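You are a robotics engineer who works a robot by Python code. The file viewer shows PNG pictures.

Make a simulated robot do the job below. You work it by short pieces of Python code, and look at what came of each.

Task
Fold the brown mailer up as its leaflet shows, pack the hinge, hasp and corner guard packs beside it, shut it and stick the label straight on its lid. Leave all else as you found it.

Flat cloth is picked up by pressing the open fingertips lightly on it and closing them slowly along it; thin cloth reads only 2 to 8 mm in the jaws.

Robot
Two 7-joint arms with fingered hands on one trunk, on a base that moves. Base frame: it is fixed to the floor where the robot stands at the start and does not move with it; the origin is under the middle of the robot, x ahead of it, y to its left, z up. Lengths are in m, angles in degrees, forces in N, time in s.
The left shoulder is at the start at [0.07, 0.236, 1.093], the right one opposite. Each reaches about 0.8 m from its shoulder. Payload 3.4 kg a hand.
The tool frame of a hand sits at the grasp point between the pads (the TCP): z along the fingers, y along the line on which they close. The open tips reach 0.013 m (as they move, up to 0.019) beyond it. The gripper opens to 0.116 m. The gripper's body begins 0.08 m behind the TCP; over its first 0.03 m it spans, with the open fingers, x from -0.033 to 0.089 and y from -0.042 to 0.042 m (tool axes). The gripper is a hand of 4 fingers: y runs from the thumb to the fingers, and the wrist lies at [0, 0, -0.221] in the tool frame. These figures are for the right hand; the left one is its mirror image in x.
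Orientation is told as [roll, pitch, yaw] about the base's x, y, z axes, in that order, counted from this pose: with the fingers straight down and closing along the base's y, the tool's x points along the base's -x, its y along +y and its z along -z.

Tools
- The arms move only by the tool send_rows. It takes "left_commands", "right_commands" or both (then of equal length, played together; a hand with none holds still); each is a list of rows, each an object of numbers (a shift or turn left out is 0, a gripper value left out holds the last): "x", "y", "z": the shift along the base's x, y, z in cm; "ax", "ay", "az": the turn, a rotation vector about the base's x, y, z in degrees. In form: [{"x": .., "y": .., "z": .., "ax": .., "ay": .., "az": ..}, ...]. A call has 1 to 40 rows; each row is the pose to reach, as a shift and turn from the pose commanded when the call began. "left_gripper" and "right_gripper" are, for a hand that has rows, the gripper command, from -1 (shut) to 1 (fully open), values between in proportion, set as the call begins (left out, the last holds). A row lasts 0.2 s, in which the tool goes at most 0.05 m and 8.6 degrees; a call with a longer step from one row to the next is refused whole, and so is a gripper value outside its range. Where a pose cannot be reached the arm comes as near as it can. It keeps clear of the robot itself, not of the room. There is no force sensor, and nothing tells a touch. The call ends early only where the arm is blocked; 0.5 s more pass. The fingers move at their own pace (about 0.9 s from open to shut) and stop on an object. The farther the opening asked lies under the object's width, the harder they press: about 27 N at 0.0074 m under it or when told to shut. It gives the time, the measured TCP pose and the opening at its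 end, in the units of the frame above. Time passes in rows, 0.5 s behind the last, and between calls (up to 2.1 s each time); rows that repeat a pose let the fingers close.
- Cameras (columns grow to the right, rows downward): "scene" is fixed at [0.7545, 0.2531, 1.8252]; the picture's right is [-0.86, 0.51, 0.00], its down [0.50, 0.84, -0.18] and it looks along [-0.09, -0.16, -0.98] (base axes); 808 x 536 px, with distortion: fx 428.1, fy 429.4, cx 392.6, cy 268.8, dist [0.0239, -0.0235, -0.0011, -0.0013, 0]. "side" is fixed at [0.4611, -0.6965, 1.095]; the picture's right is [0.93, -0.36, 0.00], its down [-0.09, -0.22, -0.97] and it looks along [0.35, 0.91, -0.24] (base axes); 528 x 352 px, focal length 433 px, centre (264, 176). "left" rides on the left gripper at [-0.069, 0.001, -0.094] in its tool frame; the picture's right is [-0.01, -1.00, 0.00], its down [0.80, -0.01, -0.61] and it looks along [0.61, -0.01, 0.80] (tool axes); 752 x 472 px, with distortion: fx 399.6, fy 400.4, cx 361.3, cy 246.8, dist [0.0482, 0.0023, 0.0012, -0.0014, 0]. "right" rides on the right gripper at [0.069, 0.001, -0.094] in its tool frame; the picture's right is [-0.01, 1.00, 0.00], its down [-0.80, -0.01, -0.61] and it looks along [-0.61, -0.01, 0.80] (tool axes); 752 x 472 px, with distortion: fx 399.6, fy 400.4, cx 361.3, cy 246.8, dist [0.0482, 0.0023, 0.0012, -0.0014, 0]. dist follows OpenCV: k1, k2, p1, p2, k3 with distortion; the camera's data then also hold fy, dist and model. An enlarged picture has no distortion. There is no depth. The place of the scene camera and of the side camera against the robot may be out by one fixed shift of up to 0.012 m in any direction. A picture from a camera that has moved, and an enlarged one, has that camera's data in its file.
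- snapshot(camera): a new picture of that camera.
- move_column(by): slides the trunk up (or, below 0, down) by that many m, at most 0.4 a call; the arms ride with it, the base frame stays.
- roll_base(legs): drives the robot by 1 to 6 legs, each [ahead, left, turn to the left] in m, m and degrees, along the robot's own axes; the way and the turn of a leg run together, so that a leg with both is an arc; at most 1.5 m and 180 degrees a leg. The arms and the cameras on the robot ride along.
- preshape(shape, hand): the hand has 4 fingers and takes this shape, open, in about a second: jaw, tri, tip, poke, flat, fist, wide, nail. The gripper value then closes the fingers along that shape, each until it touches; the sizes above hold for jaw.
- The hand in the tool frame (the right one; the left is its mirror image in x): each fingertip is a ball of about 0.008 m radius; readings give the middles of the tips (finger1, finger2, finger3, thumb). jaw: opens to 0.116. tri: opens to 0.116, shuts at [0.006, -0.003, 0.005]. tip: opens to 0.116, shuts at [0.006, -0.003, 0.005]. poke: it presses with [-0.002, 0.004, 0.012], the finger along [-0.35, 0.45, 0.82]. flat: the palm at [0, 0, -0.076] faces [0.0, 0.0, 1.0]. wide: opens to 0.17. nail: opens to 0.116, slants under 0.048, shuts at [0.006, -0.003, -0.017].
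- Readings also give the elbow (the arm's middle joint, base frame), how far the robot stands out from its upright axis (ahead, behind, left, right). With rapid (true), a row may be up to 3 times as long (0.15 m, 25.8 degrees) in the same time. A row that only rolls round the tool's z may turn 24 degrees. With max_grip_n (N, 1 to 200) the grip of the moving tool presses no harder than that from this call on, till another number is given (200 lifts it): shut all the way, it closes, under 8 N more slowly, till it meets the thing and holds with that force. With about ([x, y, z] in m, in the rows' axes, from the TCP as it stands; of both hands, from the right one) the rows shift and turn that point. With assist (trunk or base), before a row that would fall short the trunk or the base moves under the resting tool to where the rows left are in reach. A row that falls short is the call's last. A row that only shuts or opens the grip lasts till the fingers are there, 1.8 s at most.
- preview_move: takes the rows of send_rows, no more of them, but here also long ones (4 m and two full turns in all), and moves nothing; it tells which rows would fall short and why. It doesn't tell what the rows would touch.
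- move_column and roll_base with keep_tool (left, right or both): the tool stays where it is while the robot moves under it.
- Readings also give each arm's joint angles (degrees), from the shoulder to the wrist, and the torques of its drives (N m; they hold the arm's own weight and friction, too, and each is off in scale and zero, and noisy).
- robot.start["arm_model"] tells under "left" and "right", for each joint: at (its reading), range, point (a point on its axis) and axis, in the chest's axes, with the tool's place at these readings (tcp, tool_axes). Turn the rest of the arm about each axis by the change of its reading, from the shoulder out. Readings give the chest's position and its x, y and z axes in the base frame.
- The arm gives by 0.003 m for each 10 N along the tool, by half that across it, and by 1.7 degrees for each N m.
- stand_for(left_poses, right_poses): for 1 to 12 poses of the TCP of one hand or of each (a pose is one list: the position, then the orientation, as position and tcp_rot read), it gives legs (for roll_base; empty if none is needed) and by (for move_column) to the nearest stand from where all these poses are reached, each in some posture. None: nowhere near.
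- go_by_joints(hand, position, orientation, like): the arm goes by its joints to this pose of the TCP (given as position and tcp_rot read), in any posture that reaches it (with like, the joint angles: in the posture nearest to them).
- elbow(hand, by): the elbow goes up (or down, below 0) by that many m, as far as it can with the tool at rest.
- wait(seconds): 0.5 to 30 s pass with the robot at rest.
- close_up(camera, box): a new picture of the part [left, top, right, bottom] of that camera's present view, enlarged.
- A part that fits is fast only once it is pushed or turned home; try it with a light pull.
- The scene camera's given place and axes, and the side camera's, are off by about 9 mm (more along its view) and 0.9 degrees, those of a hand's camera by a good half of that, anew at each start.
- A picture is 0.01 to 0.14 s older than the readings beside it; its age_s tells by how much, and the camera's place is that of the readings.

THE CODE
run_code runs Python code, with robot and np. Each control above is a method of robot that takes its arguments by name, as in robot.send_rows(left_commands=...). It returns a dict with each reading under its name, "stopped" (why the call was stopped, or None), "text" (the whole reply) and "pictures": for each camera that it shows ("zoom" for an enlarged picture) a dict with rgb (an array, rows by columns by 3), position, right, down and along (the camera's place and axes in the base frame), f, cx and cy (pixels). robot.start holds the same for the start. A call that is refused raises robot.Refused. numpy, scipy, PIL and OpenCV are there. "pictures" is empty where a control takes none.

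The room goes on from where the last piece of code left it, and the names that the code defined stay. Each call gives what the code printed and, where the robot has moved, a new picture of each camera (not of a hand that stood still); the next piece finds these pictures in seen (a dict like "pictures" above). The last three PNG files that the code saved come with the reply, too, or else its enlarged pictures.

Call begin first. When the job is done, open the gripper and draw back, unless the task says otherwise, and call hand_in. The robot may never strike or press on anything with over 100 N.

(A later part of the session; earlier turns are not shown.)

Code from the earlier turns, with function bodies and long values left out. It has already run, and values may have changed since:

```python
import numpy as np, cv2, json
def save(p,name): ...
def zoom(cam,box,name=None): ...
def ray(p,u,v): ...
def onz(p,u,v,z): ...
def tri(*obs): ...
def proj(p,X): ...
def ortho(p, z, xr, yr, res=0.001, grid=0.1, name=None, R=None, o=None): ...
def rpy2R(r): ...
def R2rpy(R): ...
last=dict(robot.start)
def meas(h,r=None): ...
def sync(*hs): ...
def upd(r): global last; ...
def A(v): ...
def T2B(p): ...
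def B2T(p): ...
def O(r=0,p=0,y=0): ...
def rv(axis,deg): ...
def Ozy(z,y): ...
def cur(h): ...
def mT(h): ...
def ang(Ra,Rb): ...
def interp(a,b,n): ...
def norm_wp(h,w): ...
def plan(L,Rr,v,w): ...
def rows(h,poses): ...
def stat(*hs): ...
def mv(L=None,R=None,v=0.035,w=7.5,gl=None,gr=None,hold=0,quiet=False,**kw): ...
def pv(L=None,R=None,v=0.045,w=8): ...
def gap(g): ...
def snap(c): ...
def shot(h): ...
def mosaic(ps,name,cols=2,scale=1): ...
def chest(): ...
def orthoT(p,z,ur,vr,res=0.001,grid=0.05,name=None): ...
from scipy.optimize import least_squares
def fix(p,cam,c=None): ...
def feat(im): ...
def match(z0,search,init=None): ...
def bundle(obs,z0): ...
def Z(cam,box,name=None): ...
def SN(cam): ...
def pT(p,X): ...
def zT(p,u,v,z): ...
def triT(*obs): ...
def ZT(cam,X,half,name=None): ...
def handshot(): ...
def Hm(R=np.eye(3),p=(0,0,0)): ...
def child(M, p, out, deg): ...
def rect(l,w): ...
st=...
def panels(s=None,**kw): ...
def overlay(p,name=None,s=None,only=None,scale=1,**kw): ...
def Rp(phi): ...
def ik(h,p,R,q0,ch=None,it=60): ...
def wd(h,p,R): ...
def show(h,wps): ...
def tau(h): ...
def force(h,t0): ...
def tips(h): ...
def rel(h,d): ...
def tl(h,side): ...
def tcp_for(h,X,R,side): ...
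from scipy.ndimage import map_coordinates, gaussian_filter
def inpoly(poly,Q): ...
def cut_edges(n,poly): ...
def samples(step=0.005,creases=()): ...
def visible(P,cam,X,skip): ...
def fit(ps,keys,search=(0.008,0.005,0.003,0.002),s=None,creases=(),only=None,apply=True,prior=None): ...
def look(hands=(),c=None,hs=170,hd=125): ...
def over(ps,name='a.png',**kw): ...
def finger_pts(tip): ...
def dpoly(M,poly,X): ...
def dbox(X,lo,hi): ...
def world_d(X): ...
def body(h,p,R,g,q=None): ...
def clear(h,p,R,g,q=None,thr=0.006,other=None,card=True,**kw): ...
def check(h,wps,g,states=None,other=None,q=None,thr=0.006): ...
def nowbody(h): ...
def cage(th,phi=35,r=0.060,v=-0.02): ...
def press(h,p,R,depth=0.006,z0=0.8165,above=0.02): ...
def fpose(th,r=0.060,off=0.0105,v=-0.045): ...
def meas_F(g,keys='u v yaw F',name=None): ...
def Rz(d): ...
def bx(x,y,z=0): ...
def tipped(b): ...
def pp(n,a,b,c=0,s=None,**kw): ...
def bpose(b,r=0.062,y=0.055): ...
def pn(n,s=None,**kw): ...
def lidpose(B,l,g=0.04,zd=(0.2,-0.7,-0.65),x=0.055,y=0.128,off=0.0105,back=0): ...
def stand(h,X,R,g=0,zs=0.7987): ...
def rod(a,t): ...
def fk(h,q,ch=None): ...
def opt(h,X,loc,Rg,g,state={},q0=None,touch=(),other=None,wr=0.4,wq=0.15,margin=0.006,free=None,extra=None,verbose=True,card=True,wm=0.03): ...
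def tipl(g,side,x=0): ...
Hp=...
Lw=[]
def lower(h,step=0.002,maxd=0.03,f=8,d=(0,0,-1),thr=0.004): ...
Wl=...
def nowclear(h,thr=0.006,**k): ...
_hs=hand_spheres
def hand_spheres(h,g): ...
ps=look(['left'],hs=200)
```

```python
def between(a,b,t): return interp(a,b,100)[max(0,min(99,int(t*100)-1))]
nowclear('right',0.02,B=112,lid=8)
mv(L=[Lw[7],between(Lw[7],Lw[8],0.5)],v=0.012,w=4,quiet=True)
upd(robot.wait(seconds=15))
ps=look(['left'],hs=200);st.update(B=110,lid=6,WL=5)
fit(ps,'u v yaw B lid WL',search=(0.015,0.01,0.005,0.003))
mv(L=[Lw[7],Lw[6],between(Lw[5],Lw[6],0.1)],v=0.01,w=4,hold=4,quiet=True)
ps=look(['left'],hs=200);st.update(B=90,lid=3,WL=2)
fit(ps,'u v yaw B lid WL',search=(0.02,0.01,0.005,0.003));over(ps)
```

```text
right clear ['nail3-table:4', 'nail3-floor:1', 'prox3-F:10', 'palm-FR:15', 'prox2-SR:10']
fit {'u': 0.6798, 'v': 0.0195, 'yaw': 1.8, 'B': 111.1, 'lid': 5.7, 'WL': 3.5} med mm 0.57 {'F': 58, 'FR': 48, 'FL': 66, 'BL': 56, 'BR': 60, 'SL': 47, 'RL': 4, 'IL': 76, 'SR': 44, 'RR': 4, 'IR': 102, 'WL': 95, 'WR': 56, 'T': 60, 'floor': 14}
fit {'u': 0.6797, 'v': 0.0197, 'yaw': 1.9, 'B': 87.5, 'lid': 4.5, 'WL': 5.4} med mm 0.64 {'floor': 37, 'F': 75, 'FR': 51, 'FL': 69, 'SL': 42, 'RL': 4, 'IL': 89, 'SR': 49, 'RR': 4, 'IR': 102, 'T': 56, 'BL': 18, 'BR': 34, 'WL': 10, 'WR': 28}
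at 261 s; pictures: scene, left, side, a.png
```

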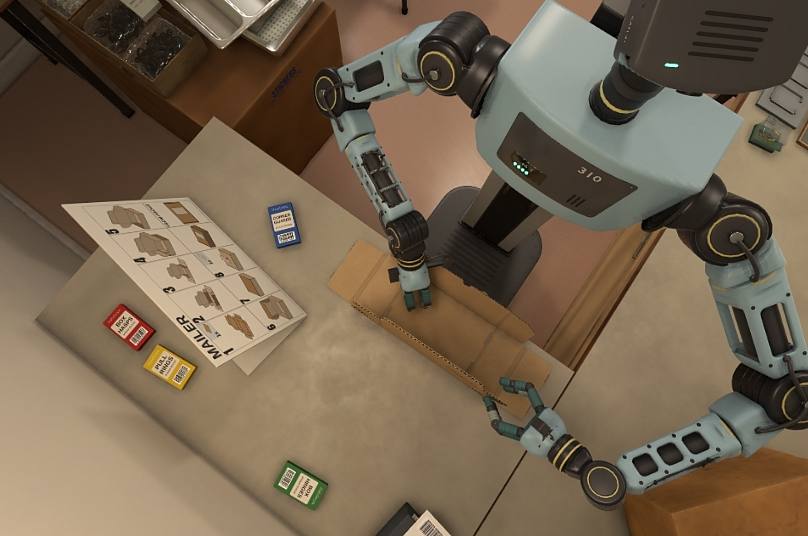

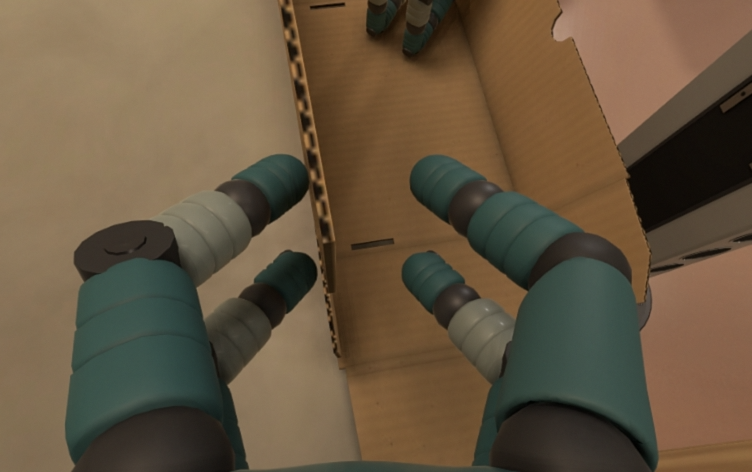

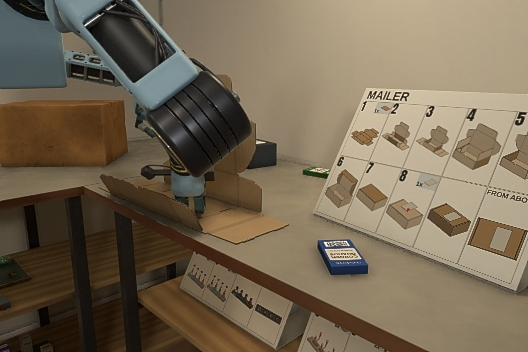

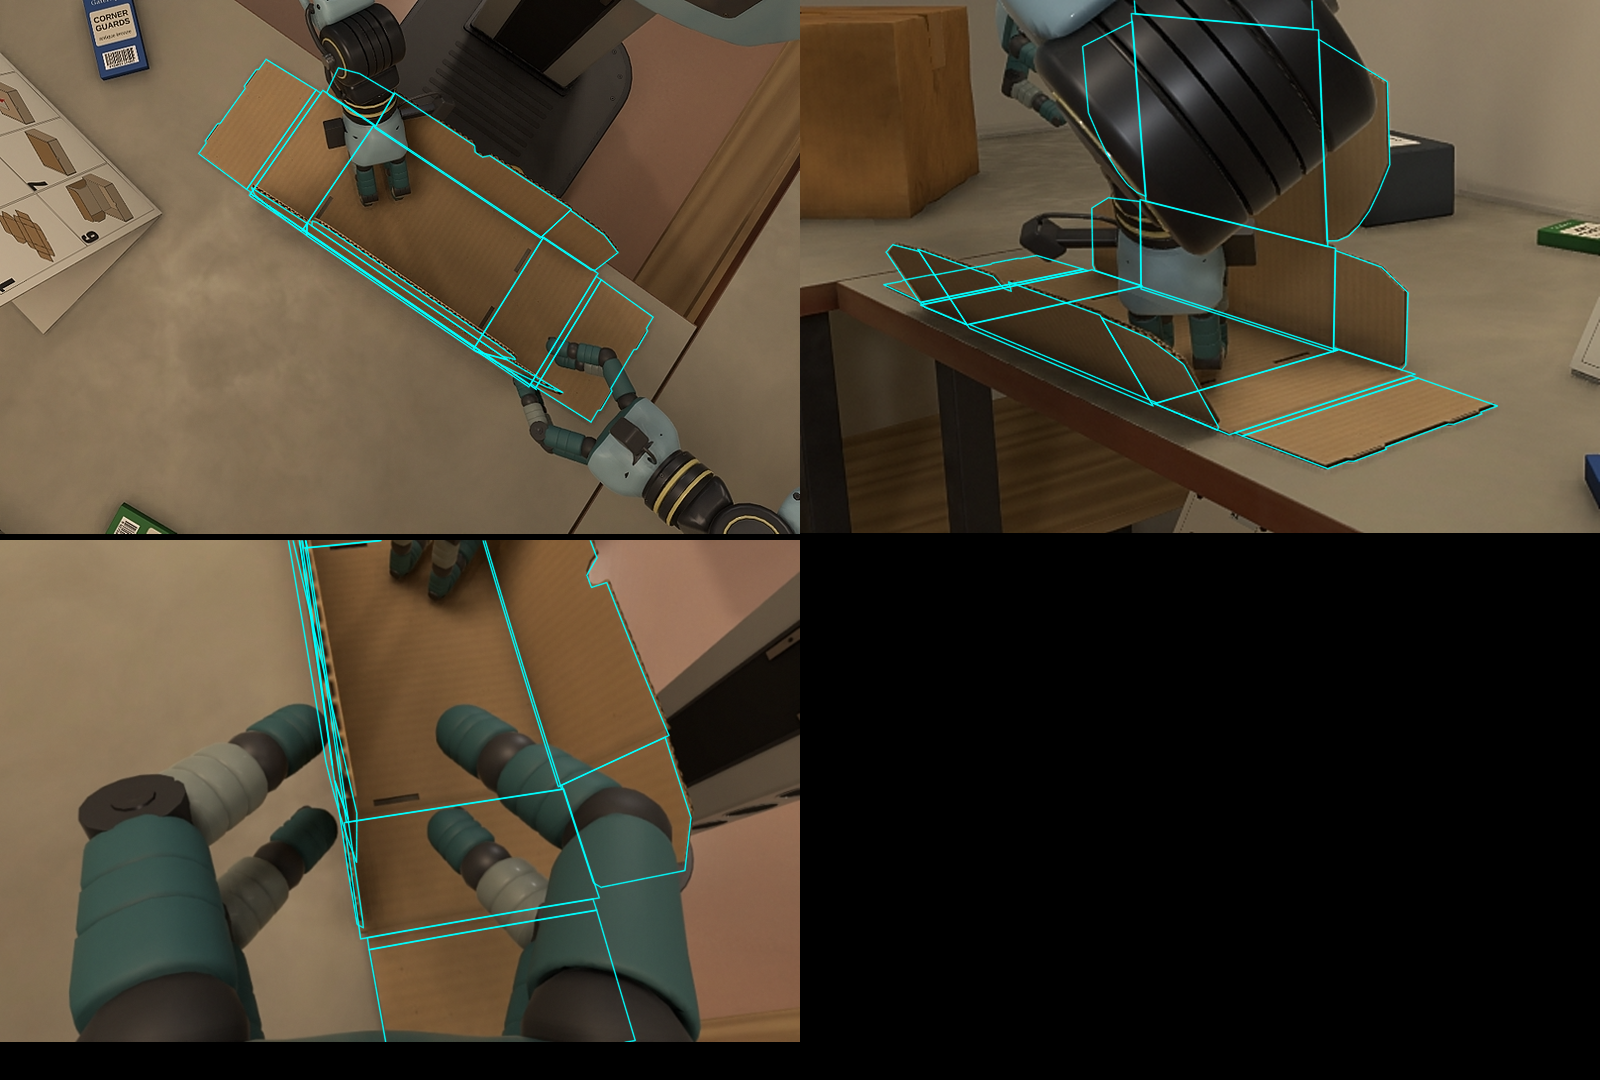

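```python
mv(L=[between(Lw[4],Lw[5],0.0)],v=0.008,w=4,hold=4,quiet=True)
ps=look(['left'],hs=200);st.update(B=83,lid=2,WL=2)
fit(ps,'u v yaw B lid WL',search=(0.02,0.01,0.005,0.003));over(ps)
```

```text
fit {'u': 0.6797, 'v': 0.0197, 'yaw': 1.9, 'B': 83.7, 'lid': 5.3, 'WL': -0.9} med mm 0.72 {'floor': 35, 'F': 64, 'FR': 50, 'FL': 61, 'BL': 32, 'BR': 67, 'SL': 46, 'RL': 3, 'IL': 87, 'SR': 36, 'RR': 4, 'IR': 102, 'WR': 32, 'WL': 33}
at 263 s; pictures: scene, left, side, a.png
```

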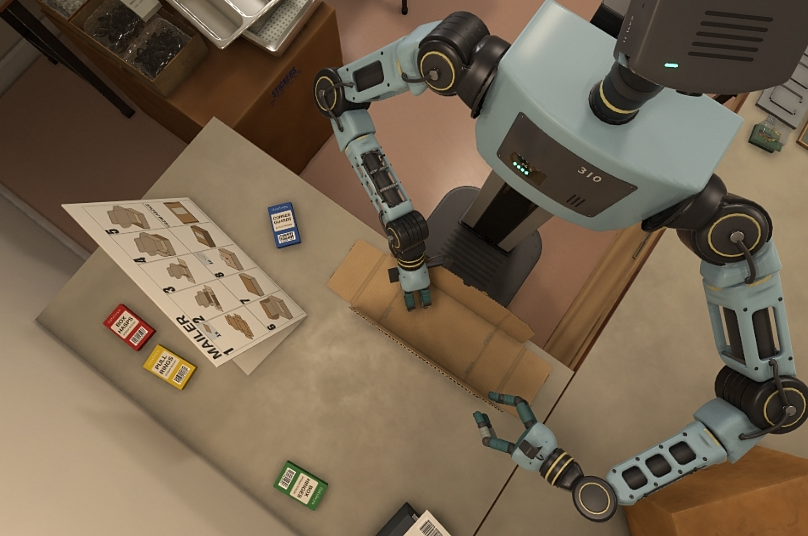

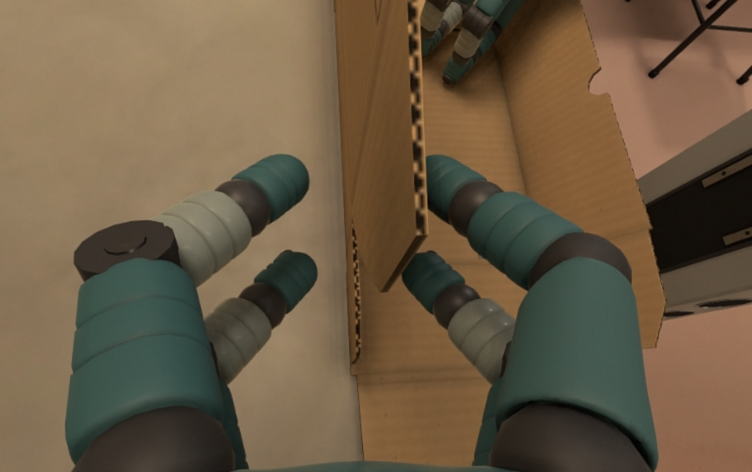

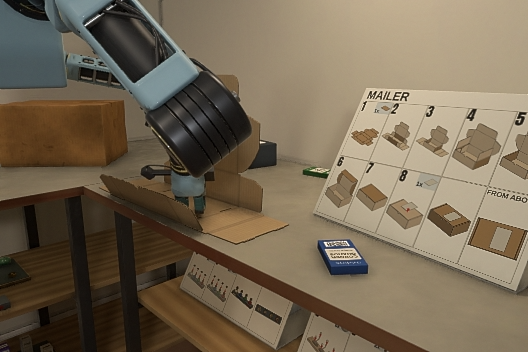

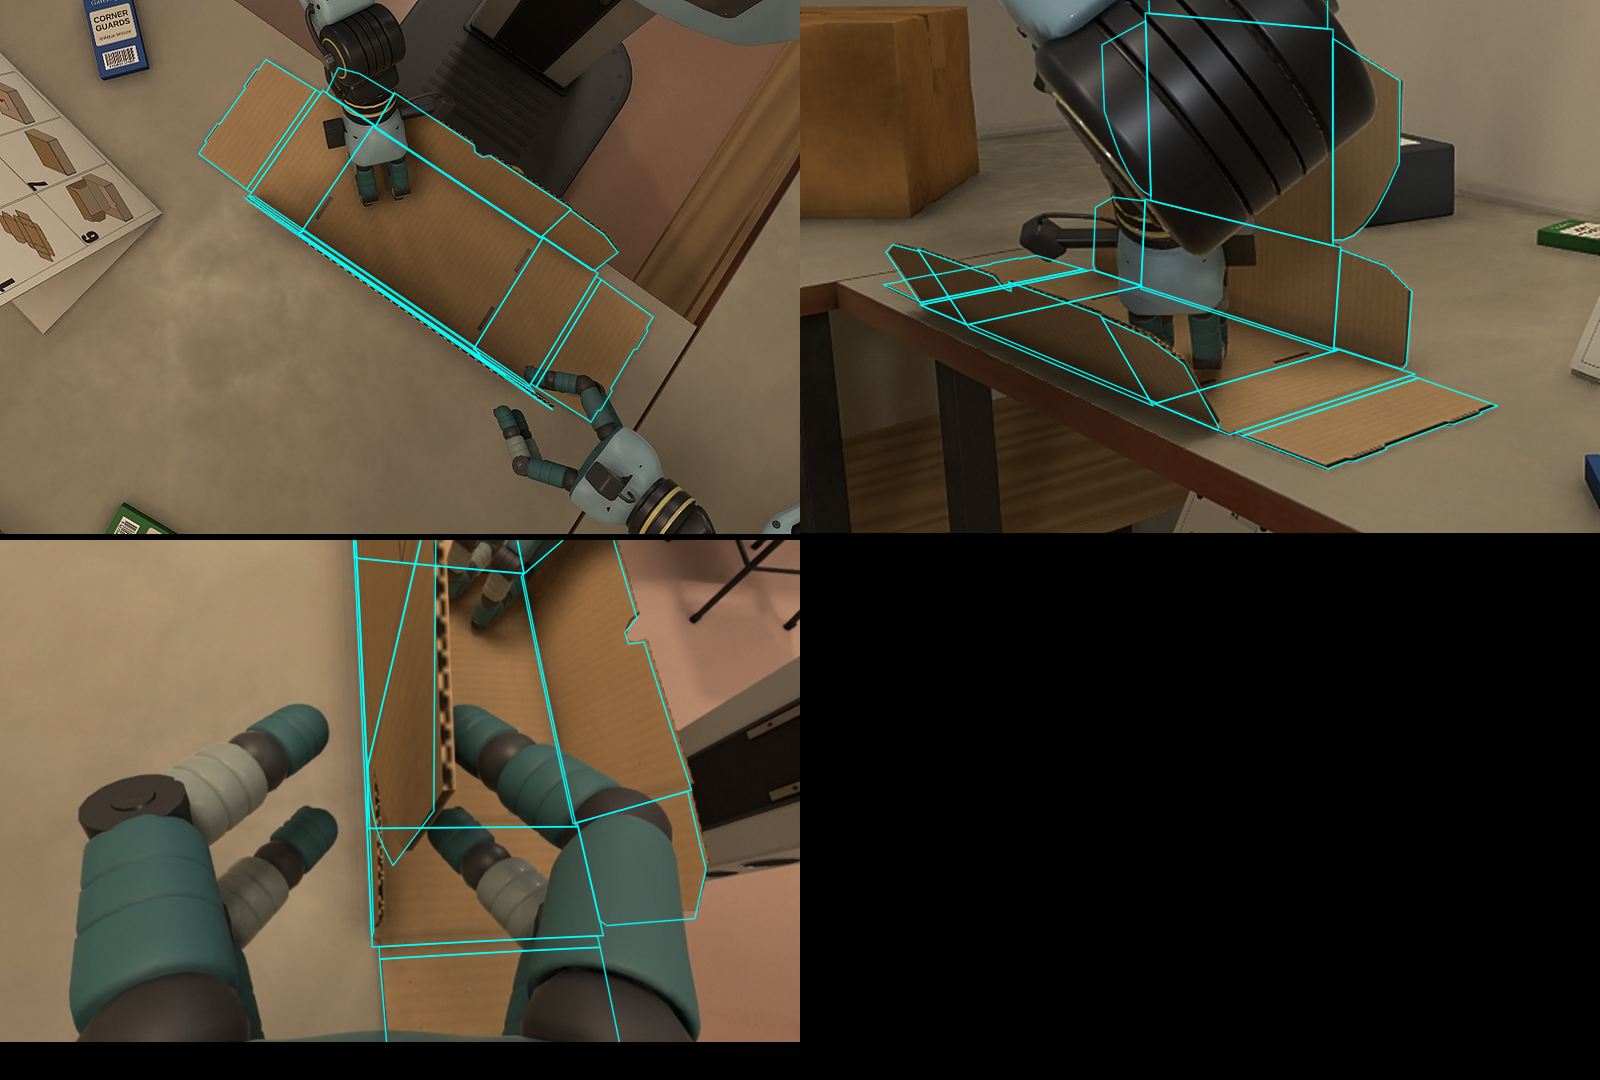

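```python
import inspect
_HZ=[0.0]
def child(M,p,out,deg):
    hz=_HZ[0];return M@Hm(rod((0,0,1),np.radians(out)),(p[0],p[1],hz))@Hm(rod((0,1,0),-np.radians(deg)))@Hm(p=(0,0,-hz))
_pan=panels
def panels(s=None,**kw):
    _HZ[0]=0.001*kw.get('hz',(s or st).get('hz',0));return _pan(s,**kw)
st['hz']=0.0
mv(L=[between(Lw[4],Lw[5],0.55)],v=0.008,w=4,hold=4,quiet=True)
ps=look(['left'],hs=200)+[ZT('side',(0.76,-0.12,0.9),60)];st.update(B=86,lid=1,WL=0)
s=fit(ps,'u v yaw F B lid WL hz',search=(0.006,0.004,0.003,0.002),apply=False);over(ps,s=s)
```

```text
fit {'u': 0.68, 'v': 0.0197, 'yaw': 1.8, 'F': 62.0, 'B': 85.1, 'lid': 3.2, 'WL': -613.5, 'hz': 0.8} med mm 0.51 {'floor': 32, 'F': 69, 'FR': 46, 'FL': 58, 'SL': 28, 'RL': 4, 'IL': 82, 'SR': 35, 'RR': 4, 'IR': 101, 'WL': 20, 'BL': 19, 'BR': 55, 'WR': 56}
at 264 s; pictures: scene, left, side, a.png
```

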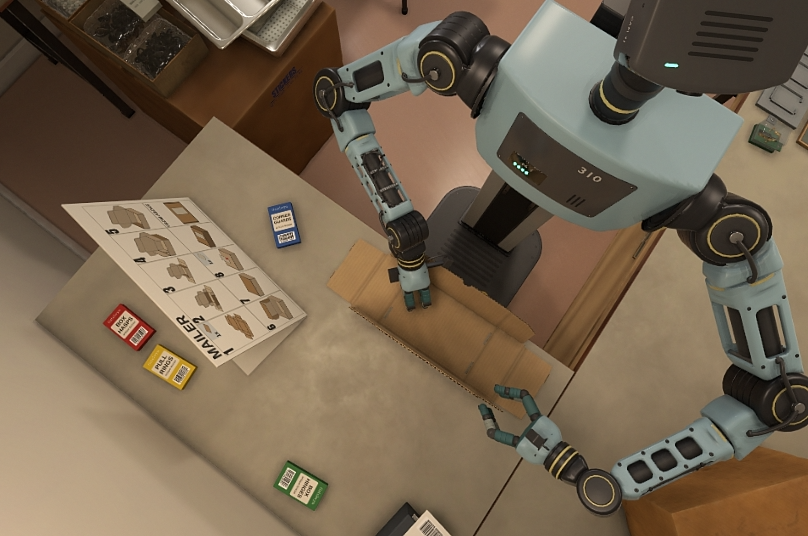

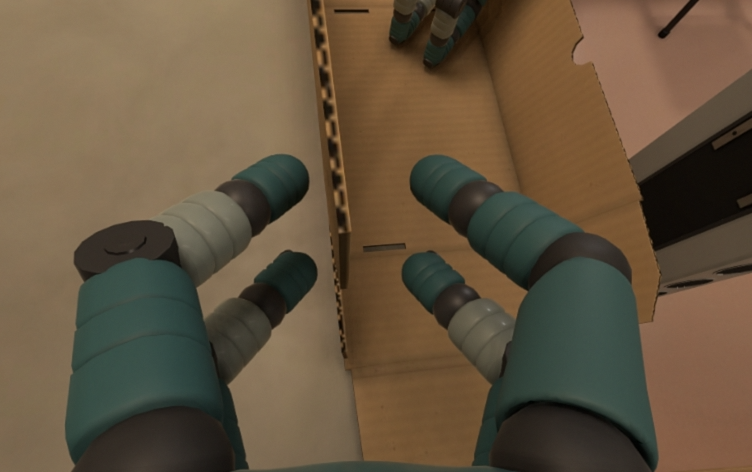

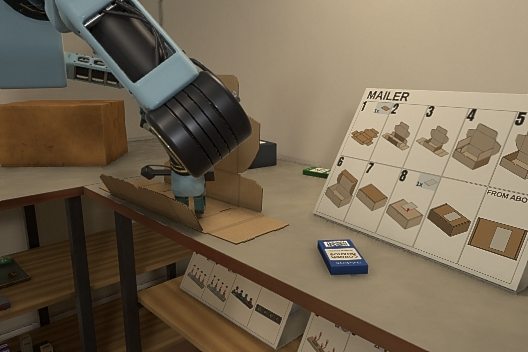

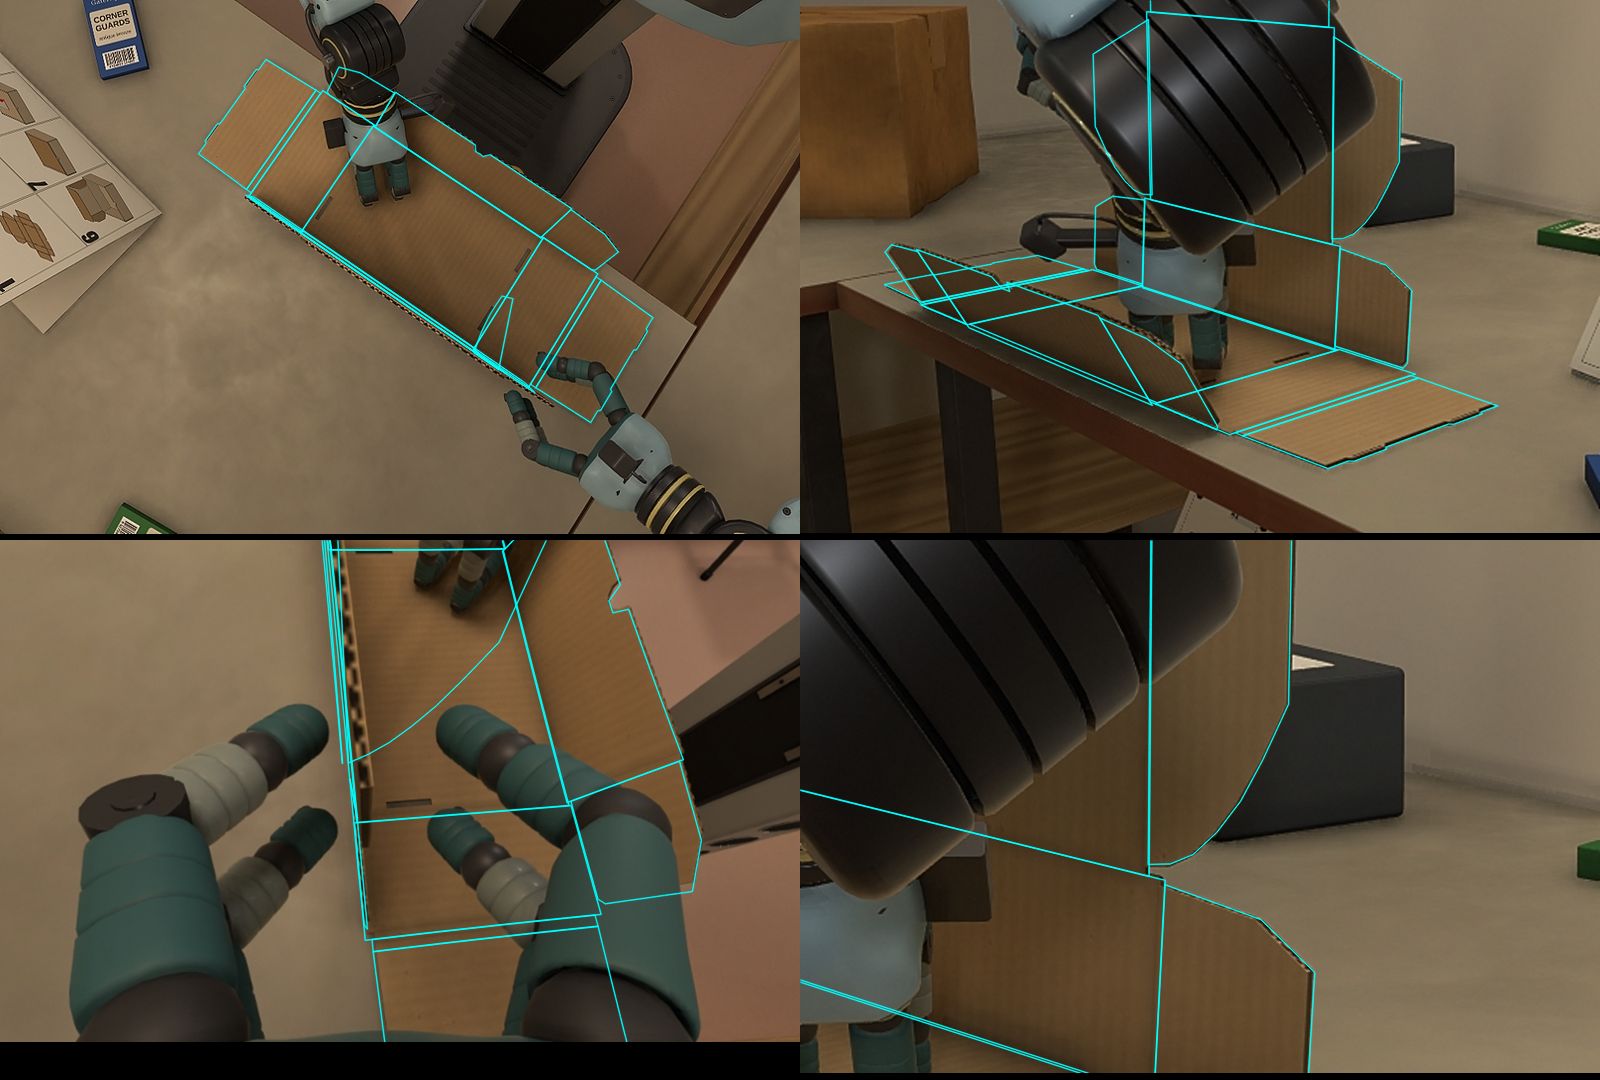

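```python
_ls=least_squares
def least_squares(f,x0,**kw):
    if kw.get('loss')=='cauchy' and 'bounds' not in kw: kw['bounds']=(A(x0)-15,A(x0)+15)
    return _ls(f,x0,**kw)
st.update(hz=0.8,B=85.3,lid=2.5,WL=0,F=62)
nowclear('right',0.02,B=118,lid=6)
mv(L=[Lw[5],Lw[6],Lw[7],between(Lw[8],Lw[9],0.05)],v=0.012,w=4,quiet=True)
upd(robot.wait(seconds=15))
ps=look(['left'],hs=200);st.update(B=116,lid=6,WL=4)
fit(ps,'u v yaw B lid WL',search=(0.015,0.01,0.005,0.003))
mv(L=[Lw[7],Lw[6],between(Lw[4],Lw[5],0.85)],v=0.01,w=4,hold=4,quiet=True)
ps=look(['left'],hs=200)+[ZT('side',(0.76,-0.12,0.9),60)];st.update(B=89,lid=3,WL=1)
fit(ps,'u v yaw B lid',search=(0.012,0.008,0.005,0.003));over(ps)
```

```text
right clear ['nail3-table:5', 'nail3-floor:2', 'prox3-F:10', 'palm-FR:16', 'prox2-SR:10', 'palm-lid:11', 'palm-WR:11', 'wrist-T:18']
fit {'u': 0.68, 'v': 0.0194, 'yaw': 1.9, 'B': 118.4, 'lid': 3.1, 'WL': 1.8} med mm 0.60 {'F': 45, 'FR': 48, 'FL': 61, 'BL': 85, 'BR': 56, 'SL': 46, 'RL': 3, 'IL': 72, 'SR': 53, 'RR': 4, 'IR': 102, 'WL': 84, 'WR': 58, 'T': 67, 'floor': 17}
fit {'u': 0.6796, 'v': 0.0197, 'yaw': 1.9, 'B': 94.0, 'lid': -2.2} med mm 0.71 {'floor': 23, 'F': 79, 'FR': 45, 'FL': 65, 'BL': 84, 'BR': 87, 'SL': 61, 'RL': 4, 'IL': 89, 'SR': 52, 'RR': 4, 'IR': 102, 'WR': 44, 'T': 37, 'WL': 15}
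at 285 s; pictures: scene, left, side, a.png
```

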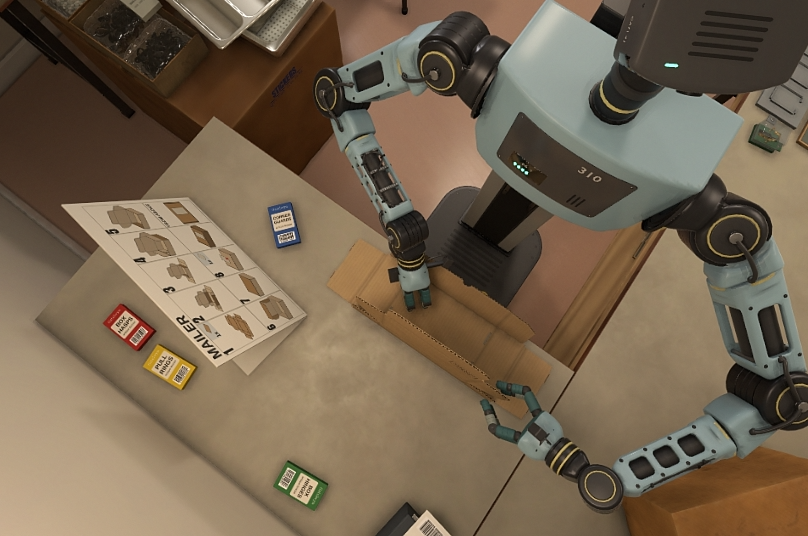

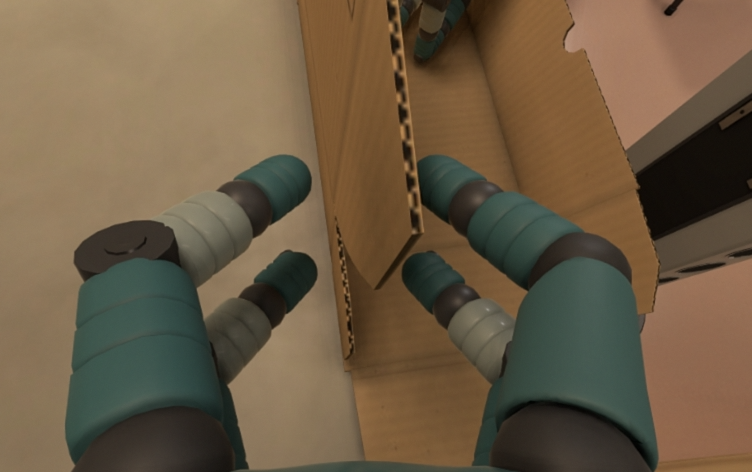

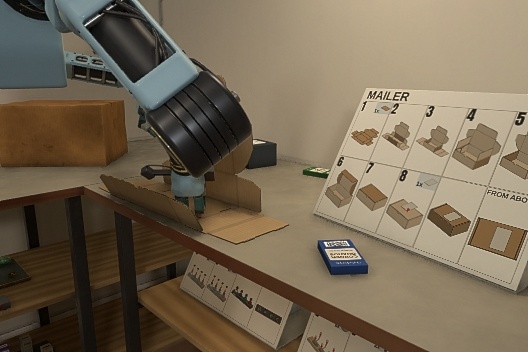

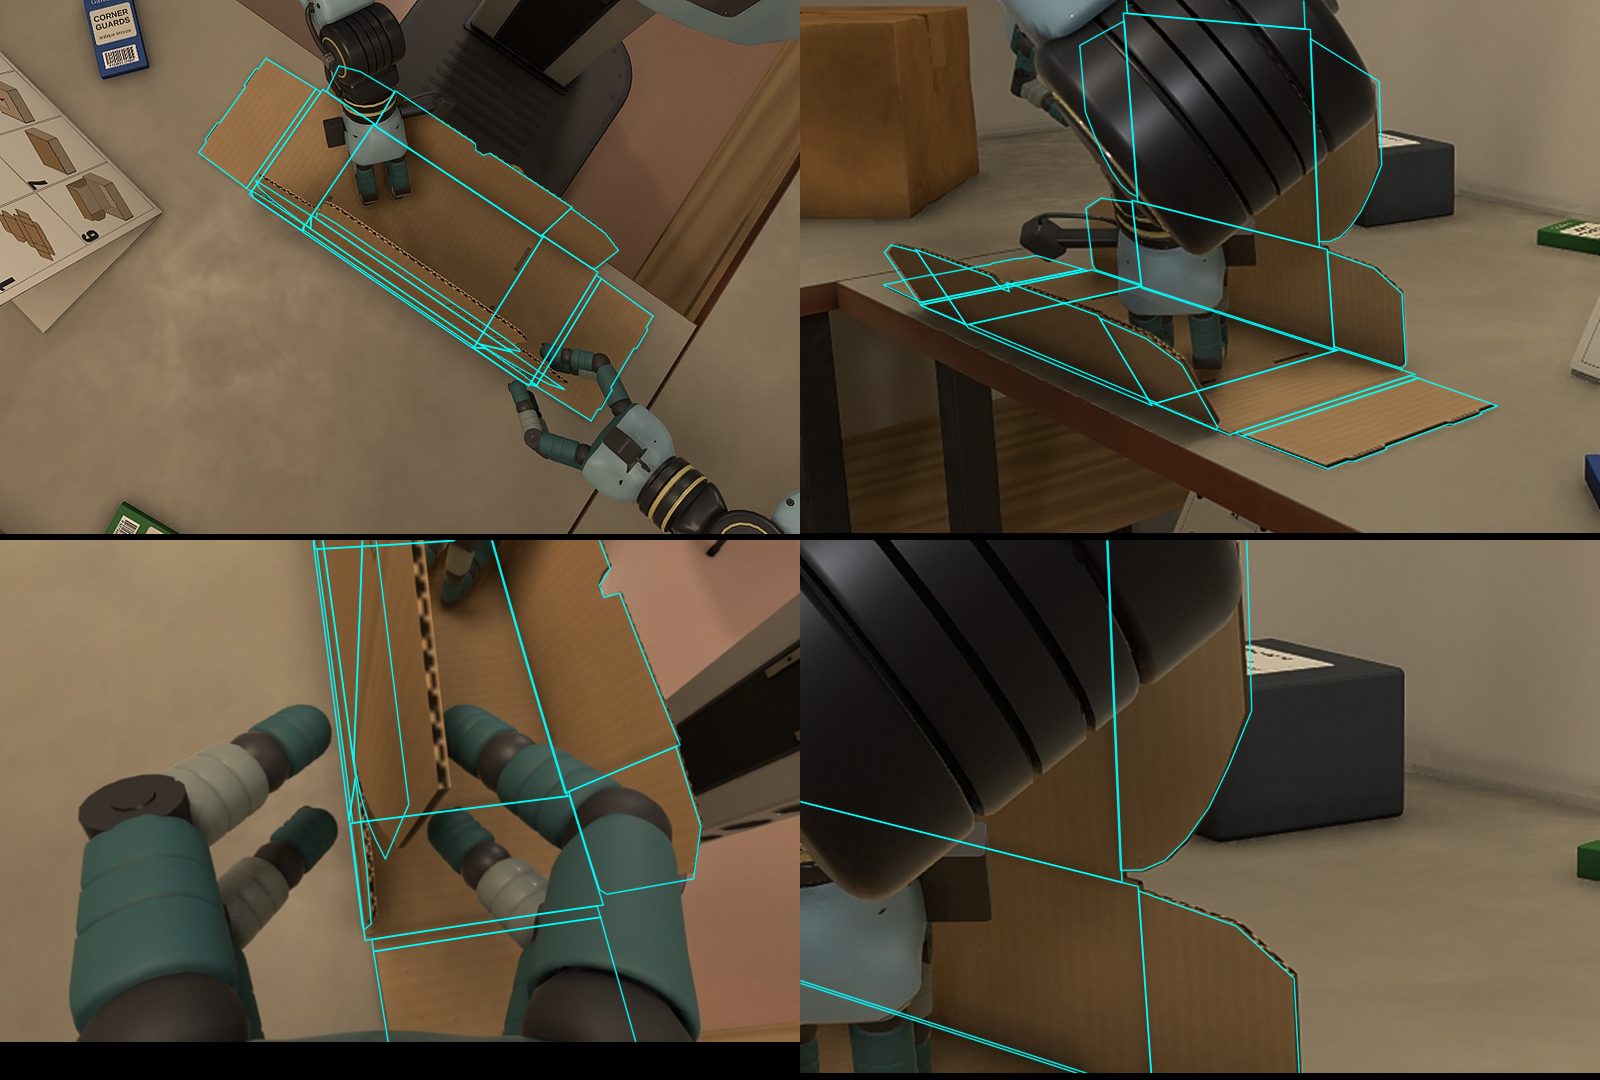

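```python
DEP={'F':['F','FL','FR'],'B':['BL','BR','WL','WR','T'],'lid':['WL','WR','T'],'SL':['SL','IL'],'SR':['SR','IR'],'RL':['IL'],'RR':['IR']}
def scan(ps,key,vals,s=None,apply=True):
    s=s or st;SM=samples(0.004);names=DEP.get(key,[key]);Fs=[]
    for p in ps:
        v=gaussian_filter(np.asarray(p['rgb']).astype(np.float32),(1,1,0));sm=v.sum(2)+10;Fs.append((np.log(sm),(v[...,0]-v[...,2])/sm*5))
    out=[]
    for val in vals:
        P=panels(s,**{key:val});tot=0;cnt=0
        for p,F in zip(ps,Fs):
            cam=B2T(p['position']);al=B2T(p['along']);H,W=F[0].shape
            for n in names:
                L=SM[n];M=P[n][0];z=0.0015*np.sign((cam-M[:3,3])@M[:3,2])
                X=np.c_[L[:,:2],np.full(len(L),z)]@M[:3,:3].T+M[:3,3];d=X-cam;dist=np.linalg.norm(d,axis=1)
                ok=(d@al>0.6*dist)&visible(P,cam,X,n)
                if not ok.any(): continue
                X,L2,dist=X[ok],L[ok],dist[ok];u=pT(p,X);t=pT(p,X+0.001*L2[:,2:4]@M[:3,:2].T)-u;ln=np.linalg.norm(t,axis=1)+1e-9
                nn=np.c_[-t[:,1],t[:,0]]/ln[:,None];k=np.maximum(1.5,0.0013*p['f']/dist)[:,None];w=np.clip(ln/(0.001*p['f']/dist),0,1)
                ins=(u[:,0]>5)&(u[:,1]>5)&(u[:,0]<W-5)&(u[:,1]<H-5)
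                a,b=u+nn*k,u-nn*k
                fa=[map_coordinates(f,[a[:,1],a[:,0]],order=1,mode='nearest') for f in F];fb=[map_coordinates(f,[b[:,1],b[:,0]],order=1,mode='nearest') for f in F]
                g=np.hypot(fa[0]-fb[0],fa[1]-fb[1])*(np.maximum(fa[1],fb[1])>0.8)
                tot+=(np.minimum(g,0.35)*w*ins).sum()
        out.append(tot)
    out=A(out);i=out.argmax();o2=np.where(np.abs(A(vals)-vals[i])>4,out,0);print('scan',key,vals[i],'score %.1f'%out[i],'next',vals[o2.argmax()],'%.1f'%o2.max())
    if apply: s[key]=float(vals[i])
scan(ps,'lid',np.arange(-8,10,0.5));fit(ps,'B lid',search=(0.003,0.002))
mv(L=[Lw[4],between(Lw[3],Lw[4],0.6)],v=0.008,w=4,hold=4,quiet=True)
ps=look(['left'],hs=200)+[ZT('side',(0.76,-0.12,0.9),60)];st['lid']=0;scan(ps,'B',np.arange(70,95,0.5));fit(ps,'B lid',search=(0.004,0.003,0.002))
mv(L=[between(Lw[4],Lw[5],0.7)],v=0.008,w=4,hold=4,quiet=True)
ps=look(['left'],hs=200)+[ZT('side',(0.76,-0.12,0.9),60)];st['lid']=2;scan(ps,'B',np.arange(80,98,0.5));fit(ps,'B lid',search=(0.004,0.003,0.002));over(ps)
```

```text
scan lid 1.5 score 52.6 next -8.0 36.2
fit {'B': 93.1, 'lid': 2.6} med mm 0.51 {'floor': 22, 'F': 74, 'FR': 43, 'FL': 56, 'BL': 59, 'BR': 86, 'SL': 46, 'RL': 2, 'IL': 81, 'SR': 52, 'RR': 4, 'IR': 101, 'WL': 63, 'WR': 69, 'T': 51}
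scan B 83.0 score 104.7 next 87.5 52.8
fit {'B': 83.5, 'lid': -0.0} med mm 0.47 {'floor': 33, 'F': 105, 'FR': 48, 'FL': 60, 'BL': 49, 'BR': 82, 'SL': 48, 'RL': 3, 'IL': 76, 'SR': 37, 'RR': 4, 'IR': 100, 'WL': 60, 'WR': 93, 'T': 57}
scan B 84.5 score 103.6 next 89.0 56.7
fit {'B': 85.0, 'lid': 3.0} med mm 0.49 {'floor': 35, 'F': 77, 'FR': 42, 'FL': 53, 'SL': 36, 'RL': 4, 'IL': 90, 'SR': 31, 'RR': 4, 'IR': 100, 'BL': 17, 'BR': 56, 'WR': 58}
at 289 s; pictures: scene, left, side, a.png
```

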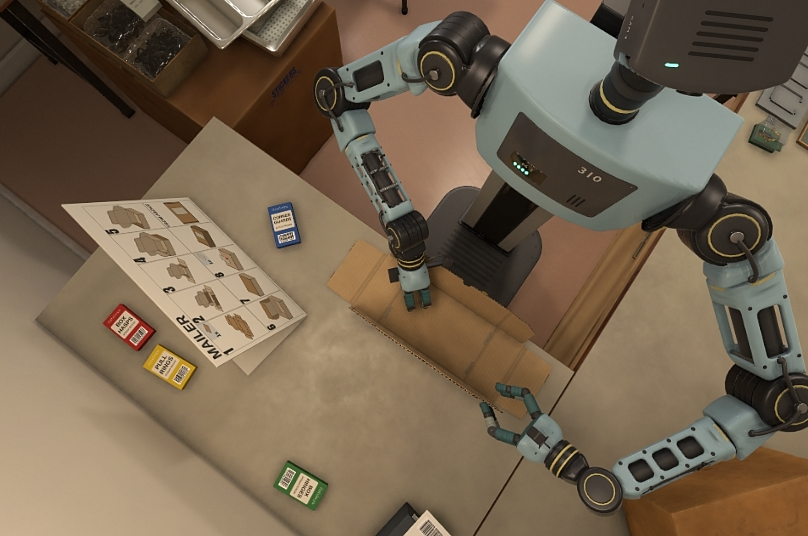

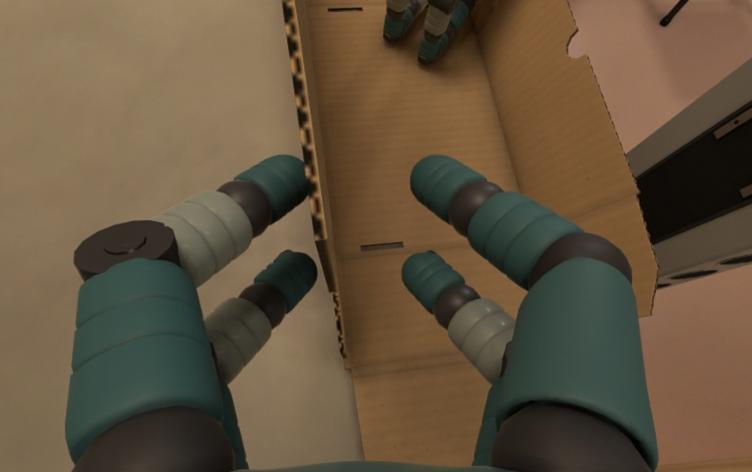

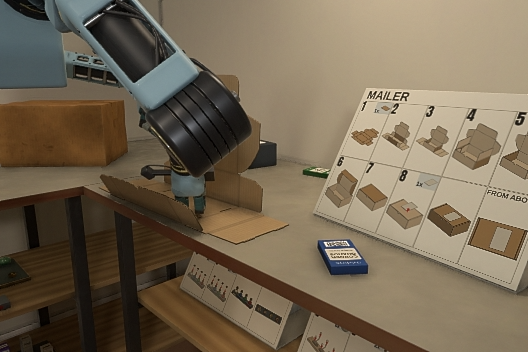

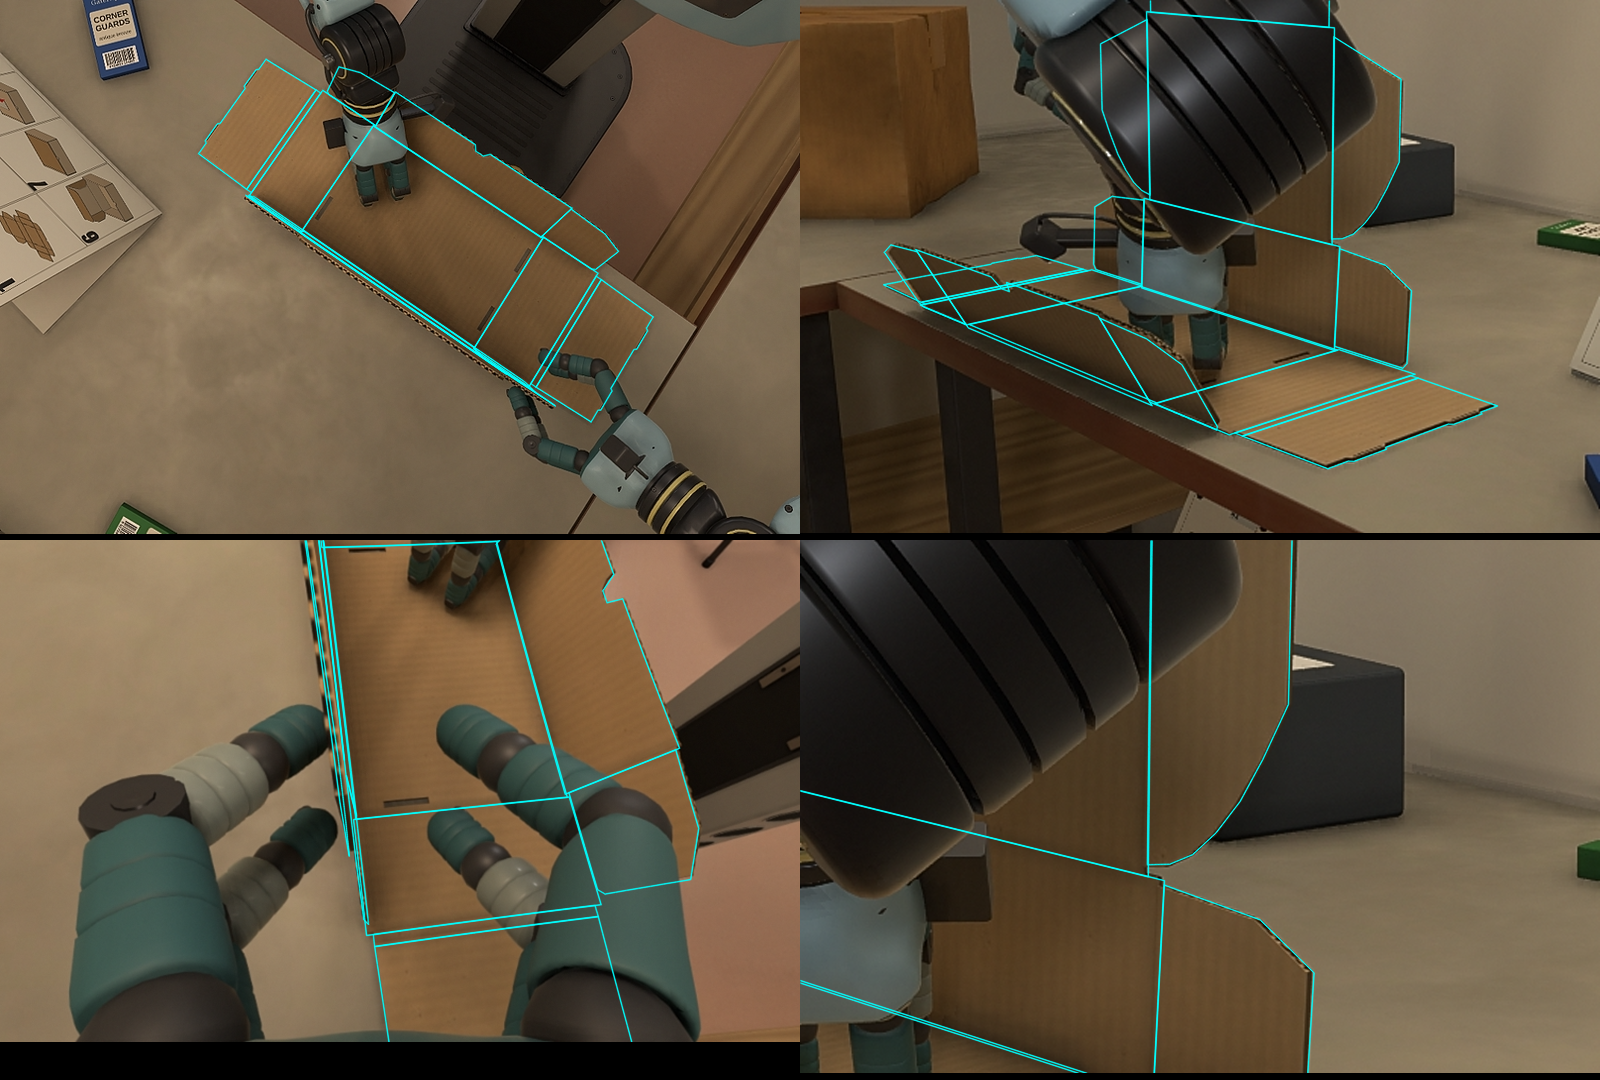

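```python
mv(L=[between(Lw[5],Lw[6],0.2)],v=0.005,w=4,hold=3,quiet=True)
mv(L=[between(Lw[4],Lw[5],0.75)],v=0.008,w=4,hold=3,quiet=True)
ps=look(['left'],hs=200)+[ZT('side',(0.76,-0.12,0.9),60)];st['lid']=3;scan(ps,'B',np.arange(80,98,0.5));fit(ps,'B lid',search=(0.004,0.003,0.002));over(ps)
```

```text
scan B 90.0 score 117.7 next 94.5 57.3
fit {'B': 89.6, 'lid': 3.3} med mm 0.45 {'floor': 30, 'F': 90, 'FR': 42, 'FL': 62, 'SL': 59, 'RL': 4, 'IL': 90, 'SR': 50, 'RR': 4, 'IR': 100, 'WL': 66, 'WR': 89, 'T': 52, 'BL': 19, 'BR': 56}
at 291 s; pictures: scene, side, a.png
```

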